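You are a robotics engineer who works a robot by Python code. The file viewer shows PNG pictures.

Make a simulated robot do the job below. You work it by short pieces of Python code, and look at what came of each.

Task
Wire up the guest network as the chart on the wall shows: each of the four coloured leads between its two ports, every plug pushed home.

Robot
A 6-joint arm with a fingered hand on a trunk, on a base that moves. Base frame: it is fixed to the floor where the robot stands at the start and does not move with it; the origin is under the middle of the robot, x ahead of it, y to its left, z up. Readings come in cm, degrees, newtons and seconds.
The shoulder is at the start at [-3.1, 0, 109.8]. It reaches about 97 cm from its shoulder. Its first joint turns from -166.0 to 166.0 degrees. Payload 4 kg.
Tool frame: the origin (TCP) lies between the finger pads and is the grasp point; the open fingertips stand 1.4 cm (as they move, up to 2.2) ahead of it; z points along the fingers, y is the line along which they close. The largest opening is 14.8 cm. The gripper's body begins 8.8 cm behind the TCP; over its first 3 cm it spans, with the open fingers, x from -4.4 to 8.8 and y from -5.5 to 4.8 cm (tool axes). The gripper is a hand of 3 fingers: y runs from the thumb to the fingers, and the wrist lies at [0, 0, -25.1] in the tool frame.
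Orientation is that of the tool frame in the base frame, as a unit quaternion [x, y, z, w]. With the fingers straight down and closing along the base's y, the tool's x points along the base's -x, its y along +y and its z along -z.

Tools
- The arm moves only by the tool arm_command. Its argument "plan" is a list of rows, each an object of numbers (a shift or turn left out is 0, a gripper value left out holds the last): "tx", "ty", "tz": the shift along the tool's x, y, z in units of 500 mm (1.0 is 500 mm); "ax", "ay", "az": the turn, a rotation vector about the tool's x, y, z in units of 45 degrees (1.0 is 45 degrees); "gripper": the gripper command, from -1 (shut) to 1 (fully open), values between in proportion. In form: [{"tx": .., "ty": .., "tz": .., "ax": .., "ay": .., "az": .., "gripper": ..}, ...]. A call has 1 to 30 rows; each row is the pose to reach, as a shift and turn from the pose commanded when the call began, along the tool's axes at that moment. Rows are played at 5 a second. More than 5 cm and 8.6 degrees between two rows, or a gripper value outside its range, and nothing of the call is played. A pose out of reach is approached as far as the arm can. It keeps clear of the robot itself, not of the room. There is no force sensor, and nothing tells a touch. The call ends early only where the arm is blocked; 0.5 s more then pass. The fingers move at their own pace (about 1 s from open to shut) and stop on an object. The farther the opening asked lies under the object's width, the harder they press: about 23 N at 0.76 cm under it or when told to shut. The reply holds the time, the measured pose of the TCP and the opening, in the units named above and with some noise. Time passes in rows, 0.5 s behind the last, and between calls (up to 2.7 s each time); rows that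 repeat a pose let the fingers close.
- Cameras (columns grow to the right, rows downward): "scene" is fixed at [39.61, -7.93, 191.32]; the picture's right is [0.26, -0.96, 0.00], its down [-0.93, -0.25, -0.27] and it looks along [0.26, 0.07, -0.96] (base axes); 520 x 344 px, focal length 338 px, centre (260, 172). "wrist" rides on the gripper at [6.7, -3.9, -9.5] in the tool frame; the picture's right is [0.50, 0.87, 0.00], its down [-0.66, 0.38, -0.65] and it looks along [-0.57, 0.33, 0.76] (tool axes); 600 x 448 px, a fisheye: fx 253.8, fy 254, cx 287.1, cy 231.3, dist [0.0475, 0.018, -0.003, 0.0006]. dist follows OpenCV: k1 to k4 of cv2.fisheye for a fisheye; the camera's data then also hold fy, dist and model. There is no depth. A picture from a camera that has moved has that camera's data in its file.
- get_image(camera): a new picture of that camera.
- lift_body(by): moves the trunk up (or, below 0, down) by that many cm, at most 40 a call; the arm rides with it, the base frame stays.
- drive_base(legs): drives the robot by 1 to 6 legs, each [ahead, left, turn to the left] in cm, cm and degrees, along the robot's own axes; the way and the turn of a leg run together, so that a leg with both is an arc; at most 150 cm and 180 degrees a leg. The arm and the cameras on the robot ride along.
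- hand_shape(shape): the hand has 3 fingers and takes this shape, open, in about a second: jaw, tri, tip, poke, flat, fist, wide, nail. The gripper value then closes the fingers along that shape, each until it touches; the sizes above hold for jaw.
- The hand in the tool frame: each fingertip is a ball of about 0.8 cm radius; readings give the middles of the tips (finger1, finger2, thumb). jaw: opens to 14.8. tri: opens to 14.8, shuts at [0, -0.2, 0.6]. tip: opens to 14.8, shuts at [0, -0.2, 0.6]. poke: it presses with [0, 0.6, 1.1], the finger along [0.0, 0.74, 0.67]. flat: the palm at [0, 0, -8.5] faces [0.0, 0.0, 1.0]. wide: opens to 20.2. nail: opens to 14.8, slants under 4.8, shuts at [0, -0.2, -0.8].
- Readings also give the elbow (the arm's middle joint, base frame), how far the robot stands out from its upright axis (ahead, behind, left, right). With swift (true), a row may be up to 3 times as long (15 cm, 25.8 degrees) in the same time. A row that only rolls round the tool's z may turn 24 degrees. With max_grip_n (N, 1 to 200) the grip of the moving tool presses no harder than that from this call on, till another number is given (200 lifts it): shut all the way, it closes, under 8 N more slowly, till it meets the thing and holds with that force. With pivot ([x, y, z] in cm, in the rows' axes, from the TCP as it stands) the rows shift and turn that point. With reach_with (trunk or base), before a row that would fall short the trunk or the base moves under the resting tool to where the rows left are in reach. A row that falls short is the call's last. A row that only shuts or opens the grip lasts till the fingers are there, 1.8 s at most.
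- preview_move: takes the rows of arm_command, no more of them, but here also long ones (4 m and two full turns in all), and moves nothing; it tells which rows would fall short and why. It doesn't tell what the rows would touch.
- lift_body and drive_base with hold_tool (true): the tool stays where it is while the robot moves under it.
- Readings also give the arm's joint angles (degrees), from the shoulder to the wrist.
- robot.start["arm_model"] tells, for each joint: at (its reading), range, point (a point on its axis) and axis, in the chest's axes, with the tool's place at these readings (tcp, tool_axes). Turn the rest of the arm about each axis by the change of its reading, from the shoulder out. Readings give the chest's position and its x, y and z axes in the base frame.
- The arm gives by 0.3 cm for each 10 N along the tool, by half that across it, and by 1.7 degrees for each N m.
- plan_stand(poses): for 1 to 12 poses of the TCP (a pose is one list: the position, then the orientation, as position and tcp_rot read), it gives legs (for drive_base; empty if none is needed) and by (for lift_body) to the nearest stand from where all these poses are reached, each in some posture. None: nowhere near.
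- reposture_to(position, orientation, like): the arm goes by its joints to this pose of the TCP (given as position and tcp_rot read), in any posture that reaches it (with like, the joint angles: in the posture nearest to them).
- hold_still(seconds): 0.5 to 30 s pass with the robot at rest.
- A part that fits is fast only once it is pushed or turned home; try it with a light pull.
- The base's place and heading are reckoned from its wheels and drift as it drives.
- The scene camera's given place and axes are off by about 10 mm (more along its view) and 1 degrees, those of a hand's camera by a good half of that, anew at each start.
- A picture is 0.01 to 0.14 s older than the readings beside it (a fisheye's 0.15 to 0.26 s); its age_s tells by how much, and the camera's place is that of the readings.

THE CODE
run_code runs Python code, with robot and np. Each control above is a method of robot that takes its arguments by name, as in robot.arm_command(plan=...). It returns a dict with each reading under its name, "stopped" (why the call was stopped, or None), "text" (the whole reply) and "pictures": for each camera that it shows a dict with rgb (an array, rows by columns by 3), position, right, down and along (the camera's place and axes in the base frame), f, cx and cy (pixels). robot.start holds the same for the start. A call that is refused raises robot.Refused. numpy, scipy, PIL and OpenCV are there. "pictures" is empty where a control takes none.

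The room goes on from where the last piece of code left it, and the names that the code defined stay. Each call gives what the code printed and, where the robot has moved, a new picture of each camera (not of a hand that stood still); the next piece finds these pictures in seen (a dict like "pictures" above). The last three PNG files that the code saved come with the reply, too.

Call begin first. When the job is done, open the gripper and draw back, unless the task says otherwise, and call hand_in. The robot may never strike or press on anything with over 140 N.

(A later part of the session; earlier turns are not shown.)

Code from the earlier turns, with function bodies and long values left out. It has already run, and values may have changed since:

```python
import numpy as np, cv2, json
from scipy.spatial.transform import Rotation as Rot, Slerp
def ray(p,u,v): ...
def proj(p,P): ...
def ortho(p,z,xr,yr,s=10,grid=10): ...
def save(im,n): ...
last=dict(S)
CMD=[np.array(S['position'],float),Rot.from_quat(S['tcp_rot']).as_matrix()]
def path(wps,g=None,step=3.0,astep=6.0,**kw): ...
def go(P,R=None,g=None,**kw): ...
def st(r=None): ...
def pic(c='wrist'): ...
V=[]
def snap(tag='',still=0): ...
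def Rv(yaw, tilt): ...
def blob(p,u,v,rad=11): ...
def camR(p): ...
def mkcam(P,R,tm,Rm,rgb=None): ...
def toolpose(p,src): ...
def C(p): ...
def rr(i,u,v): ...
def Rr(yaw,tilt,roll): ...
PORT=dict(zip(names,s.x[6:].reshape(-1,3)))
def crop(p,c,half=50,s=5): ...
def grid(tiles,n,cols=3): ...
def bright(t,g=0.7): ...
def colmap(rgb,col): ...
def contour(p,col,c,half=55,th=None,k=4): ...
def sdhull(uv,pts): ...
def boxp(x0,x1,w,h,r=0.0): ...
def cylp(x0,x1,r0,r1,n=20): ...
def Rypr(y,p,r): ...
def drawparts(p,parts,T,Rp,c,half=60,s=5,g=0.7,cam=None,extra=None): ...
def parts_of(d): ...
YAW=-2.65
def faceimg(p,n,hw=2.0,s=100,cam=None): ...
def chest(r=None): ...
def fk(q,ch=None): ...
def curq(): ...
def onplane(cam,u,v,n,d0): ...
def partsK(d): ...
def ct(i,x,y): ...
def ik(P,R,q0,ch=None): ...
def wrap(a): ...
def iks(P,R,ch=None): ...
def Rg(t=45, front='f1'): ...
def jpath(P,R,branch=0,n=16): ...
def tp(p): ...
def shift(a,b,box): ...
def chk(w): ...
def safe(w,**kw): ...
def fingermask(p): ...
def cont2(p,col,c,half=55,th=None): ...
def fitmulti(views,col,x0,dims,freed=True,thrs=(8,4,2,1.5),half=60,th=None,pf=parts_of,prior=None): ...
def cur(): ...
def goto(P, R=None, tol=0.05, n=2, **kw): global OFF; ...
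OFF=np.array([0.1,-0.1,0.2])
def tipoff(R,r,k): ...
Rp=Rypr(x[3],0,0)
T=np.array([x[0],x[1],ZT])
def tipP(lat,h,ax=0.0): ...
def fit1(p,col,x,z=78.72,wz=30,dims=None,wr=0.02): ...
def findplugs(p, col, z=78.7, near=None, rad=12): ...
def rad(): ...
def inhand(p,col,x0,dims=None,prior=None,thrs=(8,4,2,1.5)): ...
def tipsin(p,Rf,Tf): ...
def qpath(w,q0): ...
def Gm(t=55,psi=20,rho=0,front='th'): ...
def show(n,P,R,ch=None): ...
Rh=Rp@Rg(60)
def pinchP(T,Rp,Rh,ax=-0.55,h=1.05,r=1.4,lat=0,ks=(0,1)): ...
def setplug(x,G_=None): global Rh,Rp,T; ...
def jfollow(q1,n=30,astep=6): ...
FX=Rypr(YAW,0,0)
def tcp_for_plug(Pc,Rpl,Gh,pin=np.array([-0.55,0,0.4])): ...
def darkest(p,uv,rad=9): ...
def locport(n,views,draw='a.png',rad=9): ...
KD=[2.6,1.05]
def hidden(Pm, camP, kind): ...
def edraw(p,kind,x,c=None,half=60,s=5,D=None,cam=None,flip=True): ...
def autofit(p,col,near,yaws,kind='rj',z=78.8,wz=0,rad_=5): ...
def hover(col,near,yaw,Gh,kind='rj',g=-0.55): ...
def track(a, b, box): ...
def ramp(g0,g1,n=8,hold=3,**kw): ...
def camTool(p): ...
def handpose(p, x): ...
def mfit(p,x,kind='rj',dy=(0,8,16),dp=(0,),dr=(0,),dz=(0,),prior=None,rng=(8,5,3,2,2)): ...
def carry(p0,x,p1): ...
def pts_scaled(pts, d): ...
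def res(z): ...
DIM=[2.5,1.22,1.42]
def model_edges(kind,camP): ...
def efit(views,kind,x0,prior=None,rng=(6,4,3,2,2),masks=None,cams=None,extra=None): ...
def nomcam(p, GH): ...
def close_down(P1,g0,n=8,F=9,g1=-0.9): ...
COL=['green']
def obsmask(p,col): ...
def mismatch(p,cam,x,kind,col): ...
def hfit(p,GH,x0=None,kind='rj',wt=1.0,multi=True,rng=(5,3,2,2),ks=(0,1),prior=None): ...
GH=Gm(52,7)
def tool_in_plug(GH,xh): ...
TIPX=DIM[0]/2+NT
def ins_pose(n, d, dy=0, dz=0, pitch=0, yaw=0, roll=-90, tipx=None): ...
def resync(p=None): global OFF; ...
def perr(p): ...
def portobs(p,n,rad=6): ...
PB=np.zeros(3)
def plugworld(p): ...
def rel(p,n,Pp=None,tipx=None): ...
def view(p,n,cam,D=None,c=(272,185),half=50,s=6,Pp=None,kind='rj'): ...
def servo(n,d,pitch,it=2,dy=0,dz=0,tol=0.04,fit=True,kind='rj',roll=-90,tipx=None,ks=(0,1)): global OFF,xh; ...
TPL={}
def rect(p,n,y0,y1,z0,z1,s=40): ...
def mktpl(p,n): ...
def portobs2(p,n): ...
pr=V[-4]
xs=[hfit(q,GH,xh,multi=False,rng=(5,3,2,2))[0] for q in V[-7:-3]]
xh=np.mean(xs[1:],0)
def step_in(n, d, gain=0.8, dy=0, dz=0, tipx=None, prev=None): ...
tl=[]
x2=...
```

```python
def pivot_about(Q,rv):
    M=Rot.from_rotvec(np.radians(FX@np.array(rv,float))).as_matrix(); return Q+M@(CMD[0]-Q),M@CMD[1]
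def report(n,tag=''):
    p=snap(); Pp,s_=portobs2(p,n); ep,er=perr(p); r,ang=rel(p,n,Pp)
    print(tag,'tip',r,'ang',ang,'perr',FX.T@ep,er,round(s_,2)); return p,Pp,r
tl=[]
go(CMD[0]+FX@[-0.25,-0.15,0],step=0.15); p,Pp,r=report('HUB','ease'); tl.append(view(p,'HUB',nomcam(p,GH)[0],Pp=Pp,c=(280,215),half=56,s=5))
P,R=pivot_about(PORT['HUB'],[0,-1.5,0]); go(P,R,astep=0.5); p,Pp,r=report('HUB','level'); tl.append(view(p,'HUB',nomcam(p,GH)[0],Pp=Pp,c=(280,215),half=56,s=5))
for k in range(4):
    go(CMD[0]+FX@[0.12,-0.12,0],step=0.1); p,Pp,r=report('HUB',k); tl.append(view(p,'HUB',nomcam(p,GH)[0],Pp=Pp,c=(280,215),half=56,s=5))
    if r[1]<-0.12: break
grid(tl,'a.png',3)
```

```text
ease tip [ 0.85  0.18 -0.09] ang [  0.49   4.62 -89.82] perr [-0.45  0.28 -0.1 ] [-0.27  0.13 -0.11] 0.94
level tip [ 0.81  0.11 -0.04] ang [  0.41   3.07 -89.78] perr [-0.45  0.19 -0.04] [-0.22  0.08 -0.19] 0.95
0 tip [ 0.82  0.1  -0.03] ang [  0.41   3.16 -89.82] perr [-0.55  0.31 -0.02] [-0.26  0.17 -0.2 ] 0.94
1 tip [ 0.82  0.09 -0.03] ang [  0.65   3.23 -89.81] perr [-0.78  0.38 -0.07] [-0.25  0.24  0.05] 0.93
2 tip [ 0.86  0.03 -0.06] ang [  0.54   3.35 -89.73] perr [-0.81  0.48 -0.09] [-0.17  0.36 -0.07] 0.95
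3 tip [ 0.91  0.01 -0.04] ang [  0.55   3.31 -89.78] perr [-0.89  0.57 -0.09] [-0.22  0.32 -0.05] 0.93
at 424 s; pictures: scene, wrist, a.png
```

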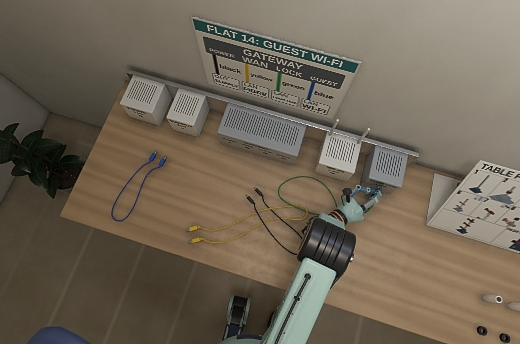

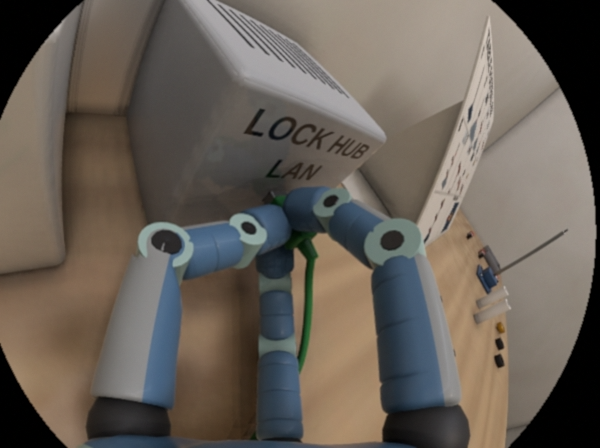

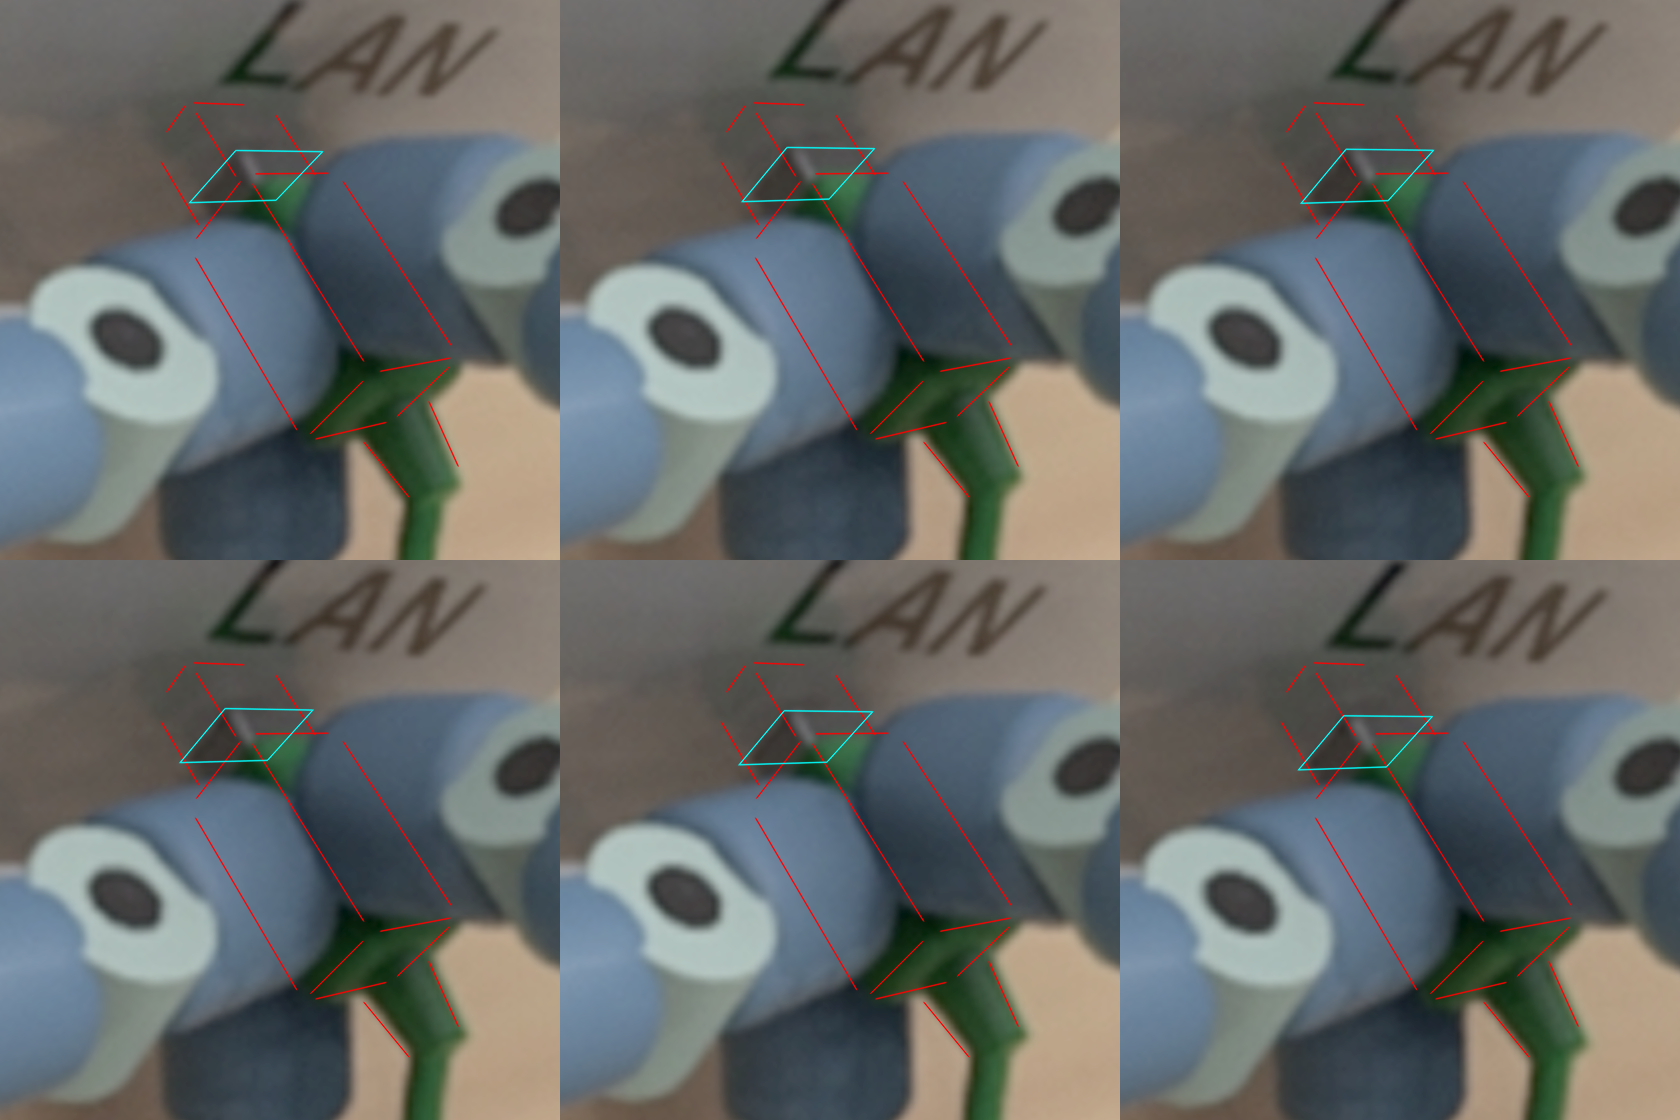

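```python
tl=[]
def gapinfo(p,n):
    x2,e,D,cam=hfit(p,GH,xh,multi=False,rng=(4,3,2),prior=[0,0,0,0.5,0.5,0.5]); return x2
for k,dv in enumerate([(-0.45,0.3,0),(-0.4,0.2,0),(-0.2,0.07,0),(-0.2,0.07,0),(-0.15,0.05,0),(-0.15,0.05,0)]):
    go(CMD[0]+FX@dv,step=0.15); p,Pp,r=report('HUB',k); print('   inhand',gapinfo(p,'HUB')); tl.append(view(p,'HUB',nomcam(p,GH)[0],Pp=Pp,c=(280,215),half=56,s=5))
    if r[0]<0.4: break
grid(tl,'a.png',3)
```

```text
0 tip [ 0.94 -0.07 -0.06] ang [  0.55   3.03 -90.04] perr [-0.42  0.13 -0.05] [-0.48  0.05 -0.05] 0.93
   inhand [  0.05  -0.06   0.42  -6.83 -10.11  -2.55]
1 tip [0.8  0.01 0.03] ang [  0.54   3.04 -89.94] perr [-0.02  0.08  0.07] [-0.39  0.06 -0.06] 0.93
   inhand [ 0.2   0.06  0.29  0.68 -0.94 -2.93]
2 tip [0.77 0.04 0.04] ang [  0.49   3.03 -89.95] perr [0.14 0.06 0.06] [-0.39  0.05 -0.11] 0.93
   inhand [ 0.2   0.06  0.3   0.71 -0.58 -1.68]
3 tip [ 0.76  0.03 -0.03] ang [  0.66   2.82 -89.93] perr [ 0.18 -0.2   0.06] [-0.38 -0.16  0.06] 0.94
   inhand [ 0.24  0.04  0.31 -0.37 -0.82 -3.26]
4 tip [0.68 0.1  0.03] ang [  0.59   2.99 -90.04] perr [ 0.32 -0.09  0.07] [-0.48  0.01 -0.  ] 0.95
   inhand [ 0.27  0.03  0.3  -0.63 -0.92 -2.92]
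5 tip [0.49 0.15 0.03] ang [  0.51   2.96 -89.89] perr [ 0.21 -0.07 -0.01] [-0.34 -0.03 -0.1 ] 0.93
   inhand [ 0.26  0.02  0.33  0.37 -0.6  -1.36]
at 428 s; pictures: scene, wrist, a.png
```

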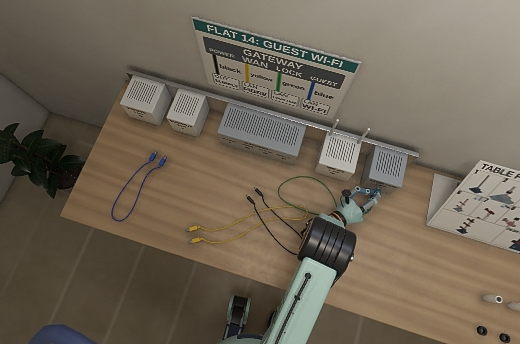

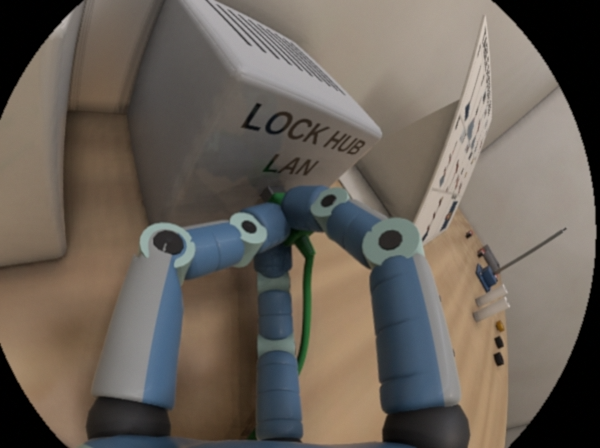

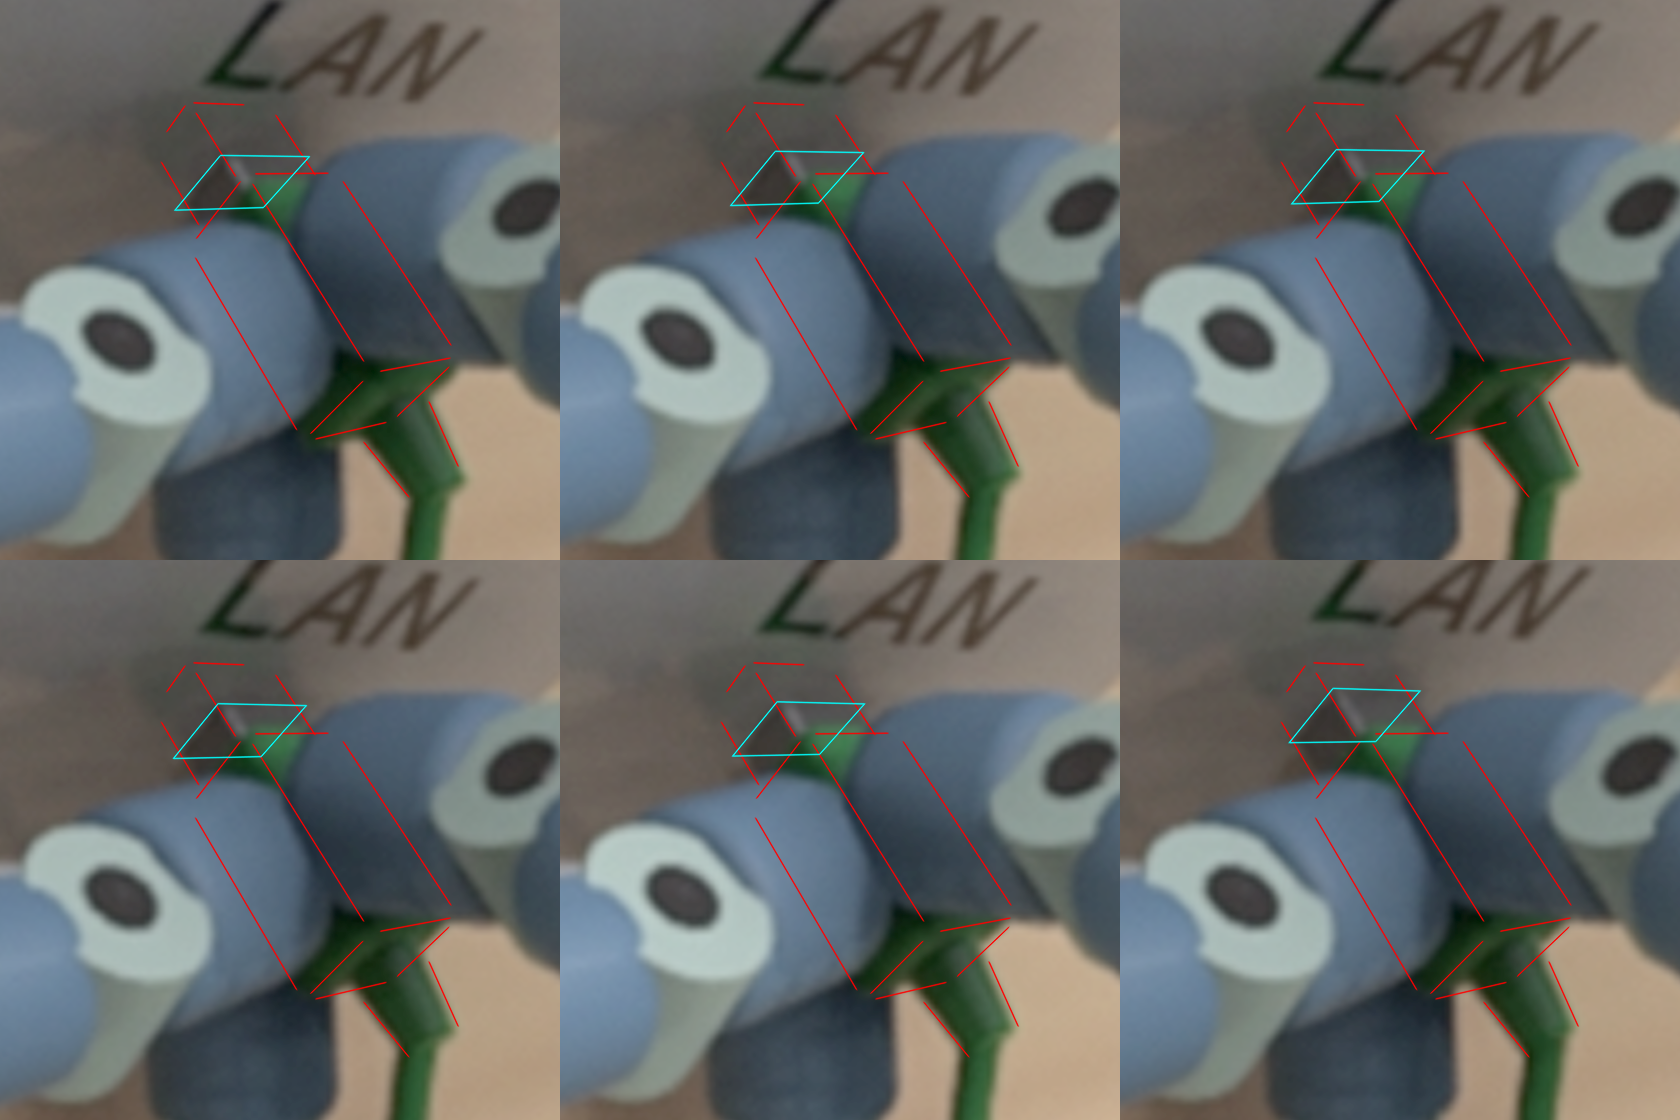

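```python
def wiggle(amp=0.15,ang=1.5,Q=None,n=8):
    P0,R0=CMD[0].copy(),CMD[1].copy(); w=[]
    for a in np.linspace(0,2*np.pi,n+1):
        w.append((P0+FX@[0,amp*np.cos(a),amp*np.sin(a)],R0))
    if ang:
        for rv in([ang*1.5,0,0],[-ang*1.5,0,0],[0,ang,0],[0,-ang,0],[0,0,ang],[0,0,-ang]):
            M=Rot.from_rotvec(np.radians(FX@np.array(rv,float))).as_matrix(); w+=[(Q+M@(P0-Q),M@R0)]*2
    w.append((P0,R0)); return path(w,step=1,astep=6)
def zoom(p,Pp,c=(277,198),half=25,s=11):
    t=bright(crop(p,np.array(c),half,s),0.55); return np.ascontiguousarray(t[::-1,::-1])
tl=[]
for k,dv in enumerate([(0.4,-0.13,0),(0.4,-0.13,0),(0.3,-0.1,0)]):
    go(CMD[0]+FX@dv,step=0.15); p,Pp,r=report('HUB',k); tl.append(zoom(p,Pp))
for k in range(3):
    wiggle(0.15+0.05*k,1.5,PORT['HUB']+FX@[0.4,0,0]); p,Pp,r=report('HUB','wig'); tl.append(zoom(p,Pp))
    if k==0: go(CMD[0]+FX@[0.15,-0.05,0])
grid(tl,'a.png',3)
```

```text
0 tip [ 0.43  0.1  -0.01] ang [  0.51   3.09 -89.92] perr [-0.25  0.02 -0.04] [-0.36  0.1  -0.09] 0.95
1 tip [ 0.63 -0.01 -0.05] ang [  0.41   3.13 -89.91] perr [-0.42 -0.04  0.04] [-0.35  0.15 -0.19] 0.95
2 tip [ 0.82 -0.05 -0.08] ang [  0.49   3.09 -89.85] perr [-0.48  0.16 -0.11] [-0.3   0.1  -0.12] 0.94
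wig tip [ 0.89  0.11 -0.  ] ang [  0.56   3.2  -89.74] perr [-0.44  0.24  0.04] [-0.18  0.21 -0.05] 0.88
wig tip [ 1.04  0.05 -0.01] ang [  0.68   3.28 -89.9 ] perr [-0.35  0.28  0.03] [-0.33  0.29  0.08] 0.77
wig tip [ 1.11  0.03 -0.02] ang [  0.37   3.31 -89.73] perr [-0.35  0.24  0.02] [-0.17  0.31 -0.24] 0.86
at 445 s; pictures: scene, wrist, a.png
```

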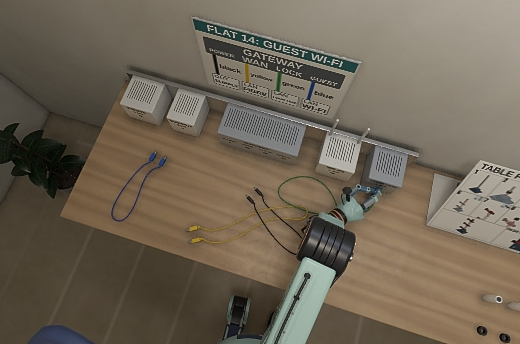

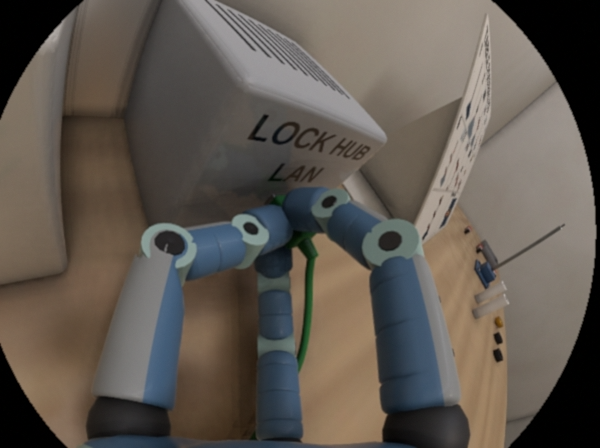

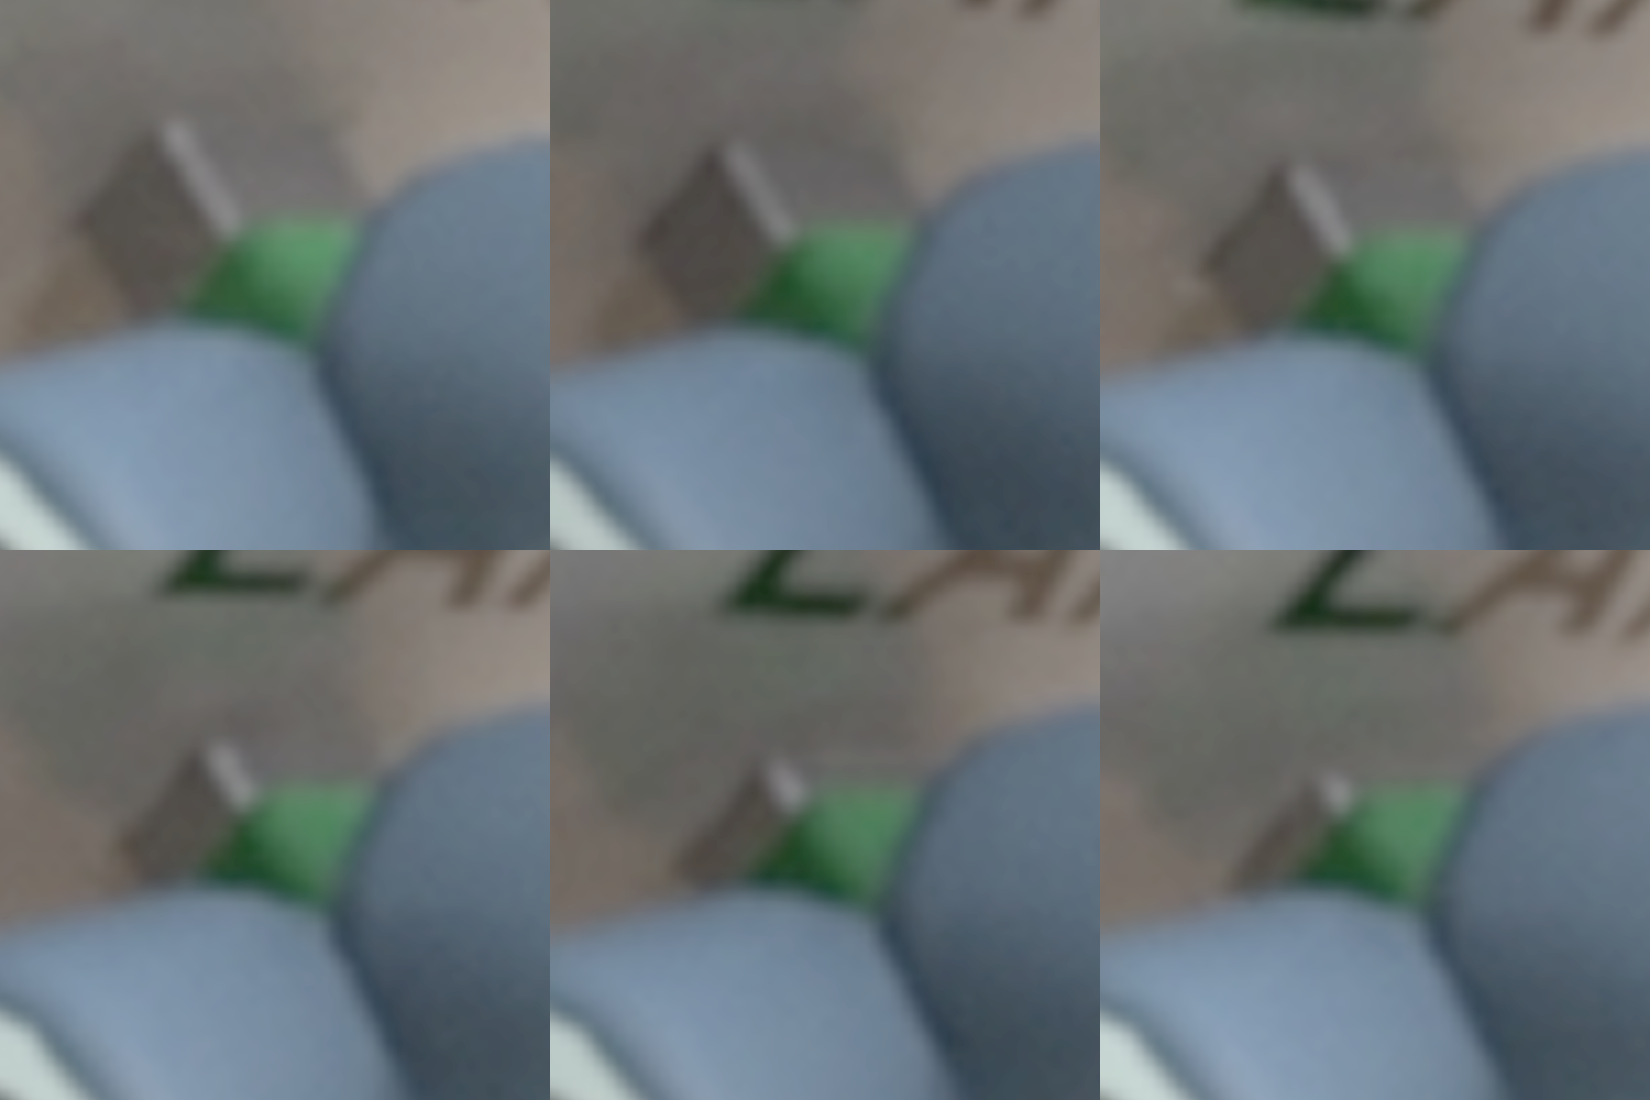

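```python
tl=[]
for k in range(6):
    if k<3: go(CMD[0]+FX@[0.17,-0.03,0])
    wiggle(0.2,1.5,PORT['HUB']+FX@[0.4,0,0]); p,Pp,r=report('HUB','wig'); tl.append(zoom(p,Pp))
print(last['fingertips'])
grid(tl,'a.png',3)
```

```text
wig tip [ 1.29 -0.   -0.06] ang [  0.77   3.21 -89.84] perr [-0.31  0.3  -0.11] [-0.27  0.22  0.16] 0.88
wig tip [ 1.48 -0.07 -0.07] ang [  0.32   3.36 -89.69] perr [-0.41  0.14 -0.04] [-0.12  0.37 -0.29] 0.89
wig tip [1.51 0.04 0.05] ang [  0.47   3.18 -89.92] perr [-0.41  0.37  0.06] [-0.36  0.19 -0.13] 0.79
wig tip [1.55 0.01 0.03] ang [  0.19   3.14 -90.06] perr [-0.42  0.35  0.01] [-0.5   0.16 -0.41] 0.86
wig tip [1.47 0.11 0.07] ang [  0.67   3.22 -89.91] perr [-0.54  0.32  0.16] [-0.35  0.23  0.07] 0.93
wig tip [ 1.56 -0.05  0.01] ang [  0.8    3.33 -90.02] perr [-0.38  0.2   0.09] [-0.45  0.35  0.2 ] 0.81
[[0.91, 0.16, 0.26], [-1.12, -0.3, 0.39], [-0.03, -0.24, -0.05]]
at 474 s; pictures: scene, wrist, a.png
```

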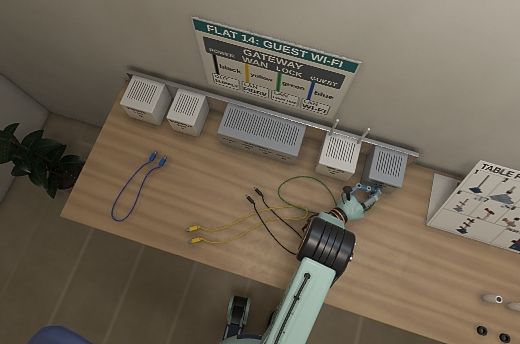

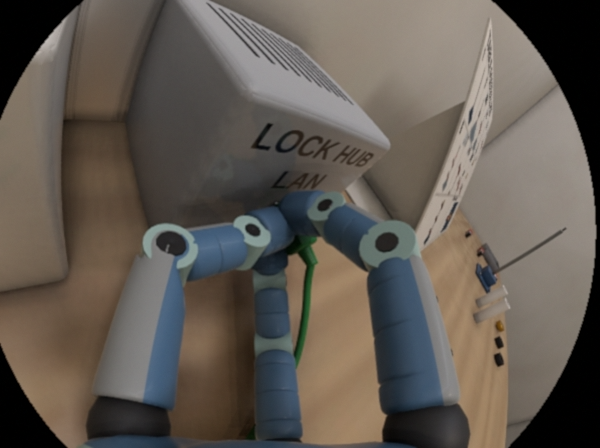

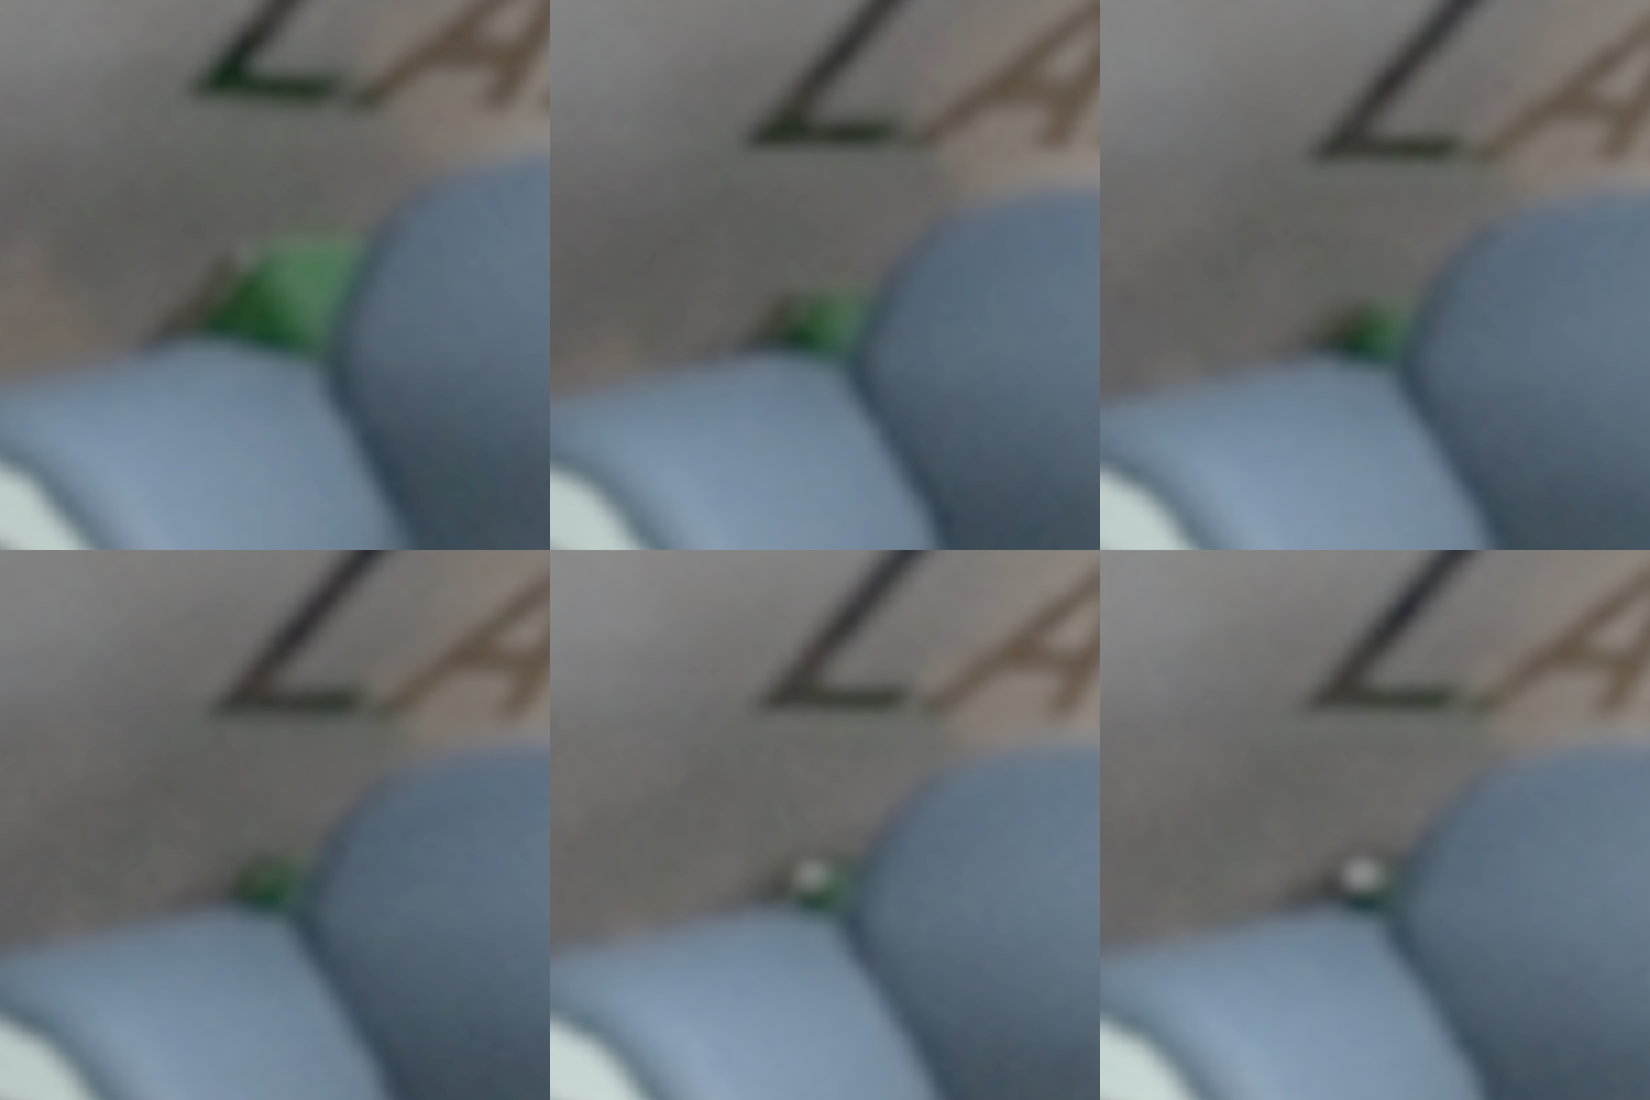

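```python
go(CMD[0]+FX@[-0.3,0.22,0.05],step=0.15)
ramp(-1,-0.72,5,hold=1,max_grip_n=200); a=snap('',0.5); print(rad(),perr(a))
go(CMD[0]+FX@[-0.3,1.2,0.1],step=0.3); b=snap('',0.5)
go(CMD[0]+FX@[-1.0,1.8,0.8],step=0.5); c=snap('',0.5)
grid([np.ascontiguousarray(bright(crop(q,np.array((285,200)),60,5),0.6)[::-1,::-1]) for q in(a,b,c)],'a.png',3)
```

```text
[1.83 1.83 1.56] (array([-0.47, -0.25,  0.02]), array([-0.26,  0.03, -0.2 ]))
at 481 s; pictures: scene, wrist, a.png
```

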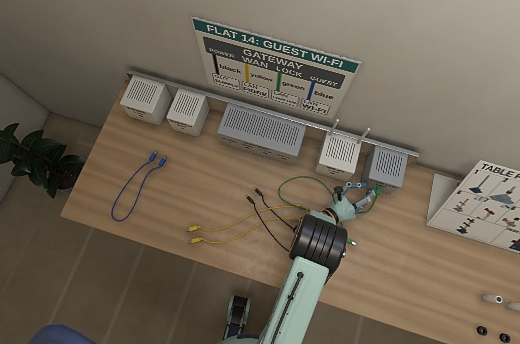

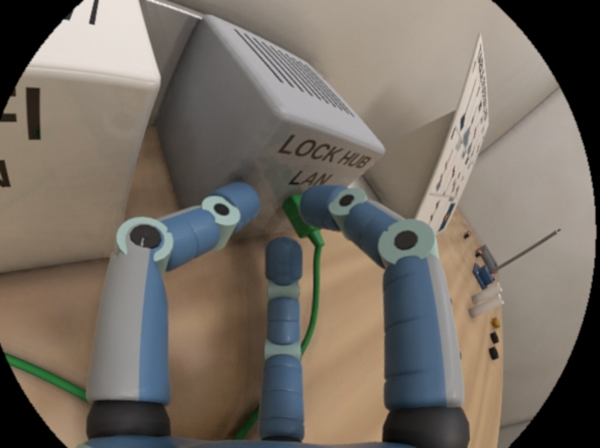

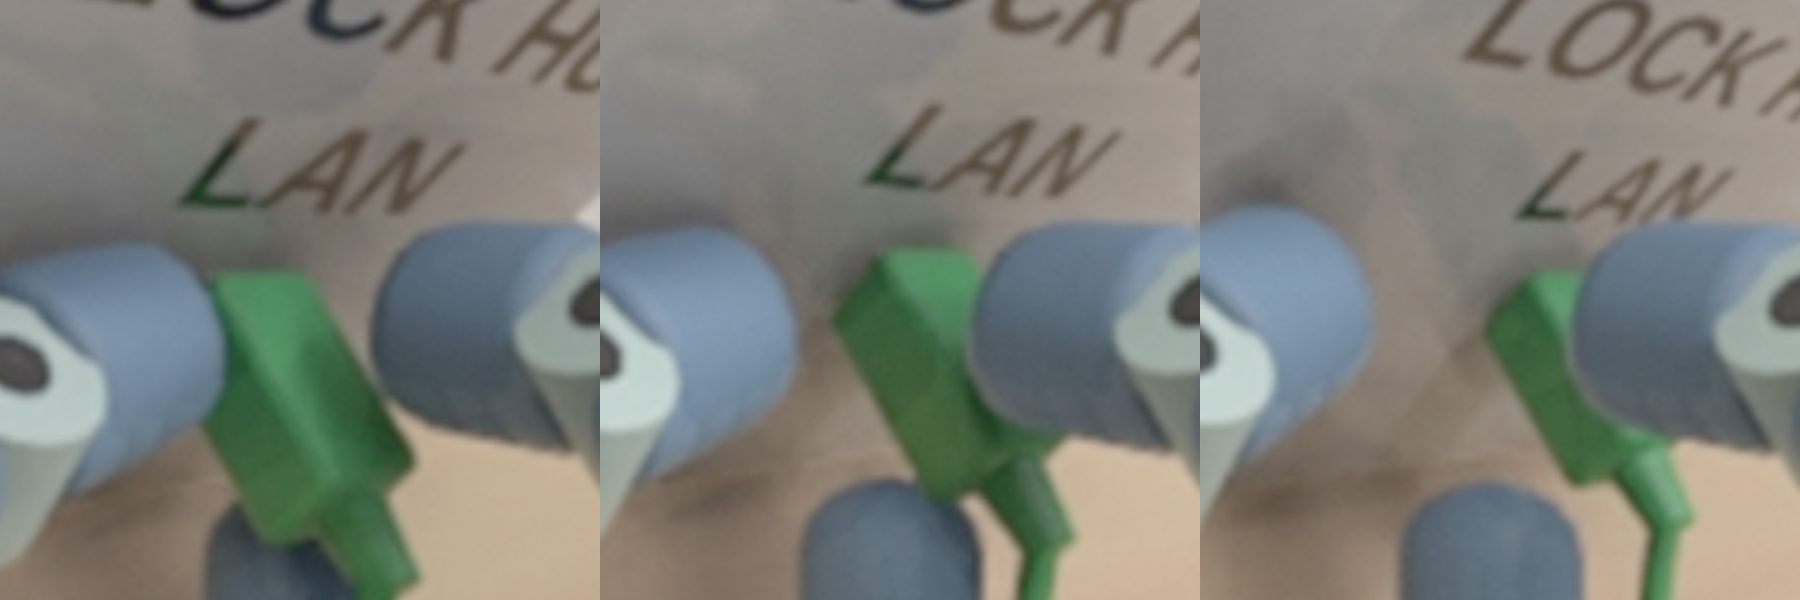

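```python
go(CMD[0]+FX@[-1.5,-0.3,0.5],step=0.5); a=snap('',0.5)
go(CMD[0]+FX@[-2.5,-2,1.5],step=1); b=snap('',0.5)
def seated(p,n,x0=None,kind='rj'):
    Pp,s_=portobs2(p,n); L=DIM[0]/2 if kind=='rj' else KD[0]/2
    x0=np.r_[Pp-FX@[L+0.05,0,0],YAW,0,-90]
    def ex(x):
        q=FX.T@(x[:3]+Rypr(*x[3:])@[L,0,0]-Pp); return np.r_[[q[1]/0.05]*4,[q[2]/0.05]*4]
    best=None
    for dx in(0,-0.15):
        x,e,D=efit([p],kind,x0+np.r_[FX@[dx,0,0],0,0,0],prior=[0,0,0,0.3,0.3,0.3],rng=(5,3,2,2),extra=ex)
        if best is None or e['n']>best[1]['n']: best=(x,e,D)
    x,e,D=best
    print(n,'body front rel. port',FX.T@(x[:3]+Rypr(*x[3:])@[L,0,0]-Pp),'angles',x[3:]-[YAW,0,-90],e['n'],e['med'],round(s_,2))
    return edraw(p,kind,x,None,50,6,D[0],flip=False)
grid([seated(q,'HUB') for q in(a,b)]+[np.ascontiguousarray(bright(crop(b,proj(C(b),PORT['HUB']),30,10),0.6)[::-1,::-1])],'a.png',3)
```

```text
HUB body front rel. port [-0.06 -0.    0.  ] angles [ 1.46  0.07 -1.38] 85 0.22 0.97
HUB body front rel. port [-0.02  0.    0.  ] angles [ 0.06 -1.52 -2.06] 64 0.25 0.95
at 485 s; pictures: scene, wrist, a.png
```

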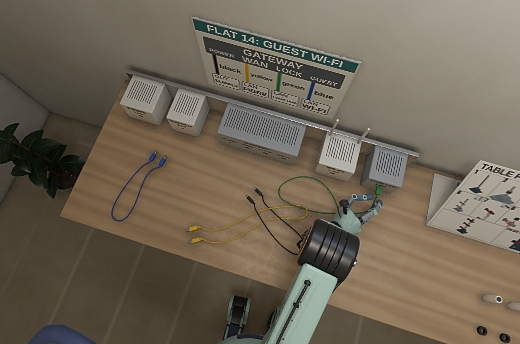

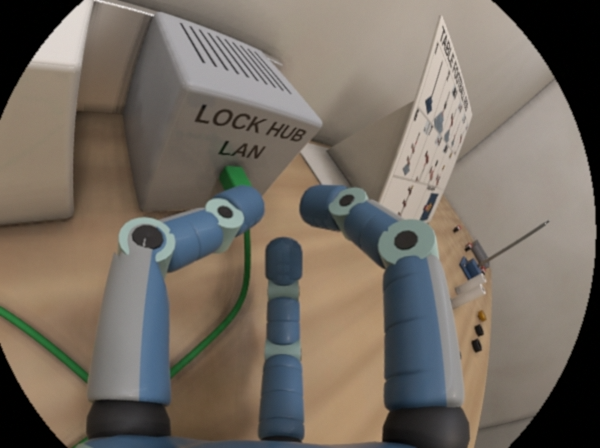

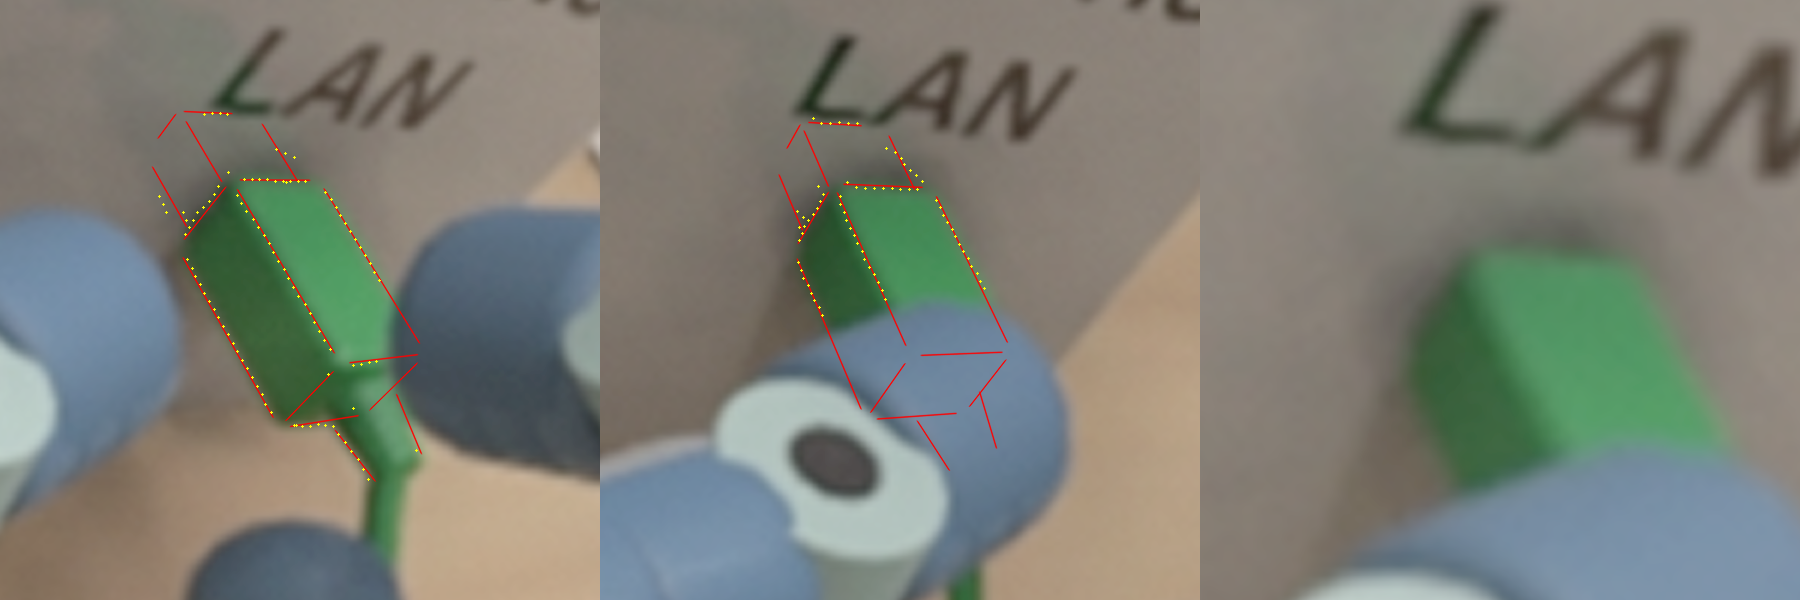

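```python
G0=Gm(48,14)
safe([(CMD[0]+[-3,0,8],CMD[1])],step=2,g=-0.55)
Rb=Rypr(-12,0,0)@G0
w=[([64,-10,94],Rypr(-10,0,-80)@G0),([64,20,94],Rypr(-12,0,-45)@G0),([65,32,88],Rb)]
print(chk([(np.array(P,float),R) for P,R in w])); show('blue',(66,33,79.5),Rb)
safe(w,step=3,astep=6); st(); resync(snap('',0.7))
def topmap(n='top.png',yr=(-60,62)):
    s=pic('scene'); save(ortho(dict(s,position=np.array(s['position'])+SCOFF),78.2,(30,90),yr,14),n)
SCOFF=np.zeros(3); topmap()
```

```text
True
blue [-52  60  78  87 -40 127] ok | [-52  60  78 -93  40 -53] ok
t 492.4 P [65.06 32.   87.59] err [ 0.06  0.   -0.41] rot err [-0.18  0.2  -0.22] w 3.35 tips [[2.22, 1.17, 0.62], [-2.03, 1.17, 0.57], [0.06, -2.44, 0.65]] J [-53.6, 49.4, 0.0, 84.9, -86.9, 41.2, -59.5] base [15.43, -15.31, 0.0]
at 493 s; pictures: scene, wrist, top.png
```

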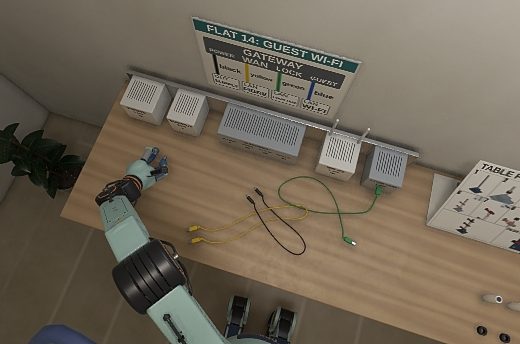

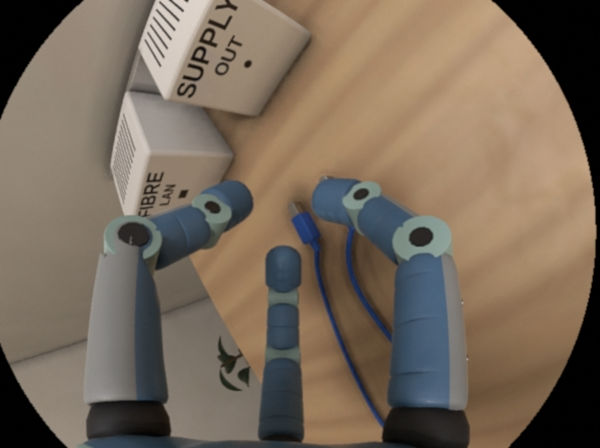

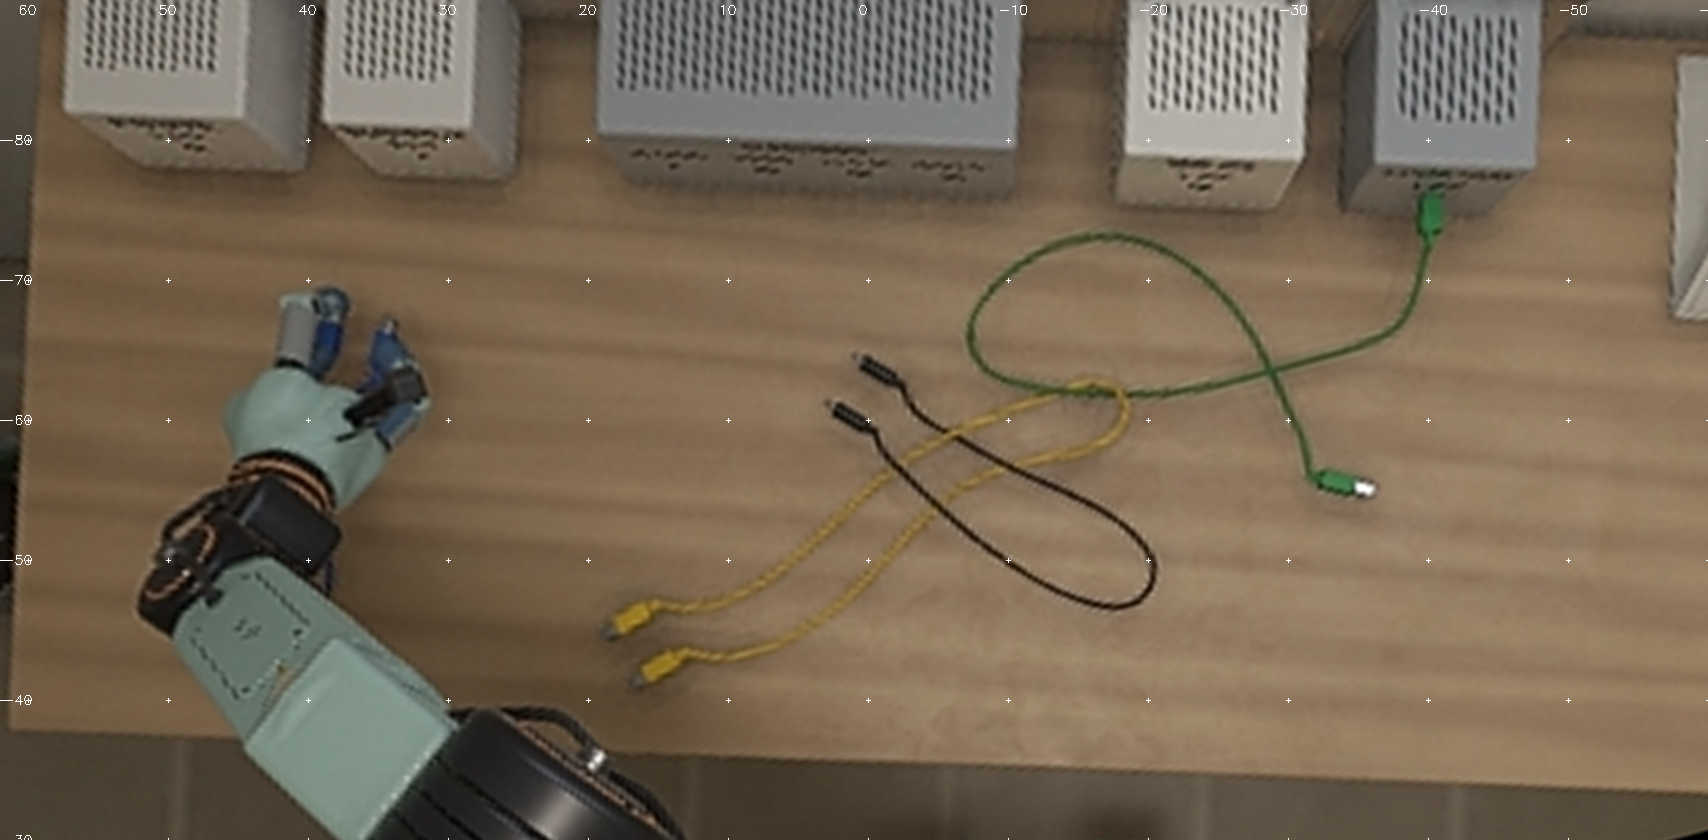

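```python
COL[0]='blue'; G0=Gm(48,12)
setplug([66.6,33.0,0,-12.5],G0)
safe([(pinchP(T,Rp,Rh,h=6,lat=-2.2,ax=-1.5)-OFF,Rh)],step=2)
p=goto(pinchP(T,Rp,Rh,h=3.8,lat=-2.2,ax=-1.5),Rh,n=0,step=1); p=snap('',0.5)
print(findplugs(p,'blue'))
f=p['rgb'].astype(float); s_=f.sum(2)+30
t=np.hstack([p['rgb'][130:330,180:400],np.dstack([fingermask(p)*255,obsmask(p,'blue')*255,np.zeros((448,600))])[130:330,180:400].astype(np.uint8),np.dstack([np.clip((f[...,2]-f[...,1])/s_*1200,0,255)]*3)[130:330,180:400].astype(np.uint8)])
save(cv2.resize(t,None,fx=2.8,fy=2.8,interpolation=cv2.INTER_NEAREST),'b.png')
for nm,uv in dict(f1=(330,200),f2=(283,265),th=(235,195),f1b=(420,300)).items(): q=f[uv[1],uv[0]]; print(nm,q,(q[2]-q[0])/(q.sum()+30),(q[2]-q[1])/(q.sum()+30))
u,v=proj(C(p),[66.6,33,78.9]).astype(int); q=f[v,u]; print('plug',q,(q[2]-q[0])/(q.sum()+30),(q[2]-q[1])/(q.sum()+30))
```

```text
[(array([66.75, 32.64, 78.7 ]), np.float64(172.93506211040332), 509), (array([67.92, 36.53, 78.7 ]), np.float64(167.7068096144497), 245)]
f1 [ 69.  92. 114.] 0.14754098360655737 0.07213114754098361
f2 [58. 74. 89.] 0.12350597609561753 0.05976095617529881
th [53. 66. 79.] 0.11403508771929824 0.05701754385964912
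f1b [ 65.  87. 108.] 0.1482758620689655 0.07241379310344828
plug [ 36.  62. 116.] 0.32786885245901637 0.22131147540983606
at 495 s; pictures: scene, wrist, b.png
```

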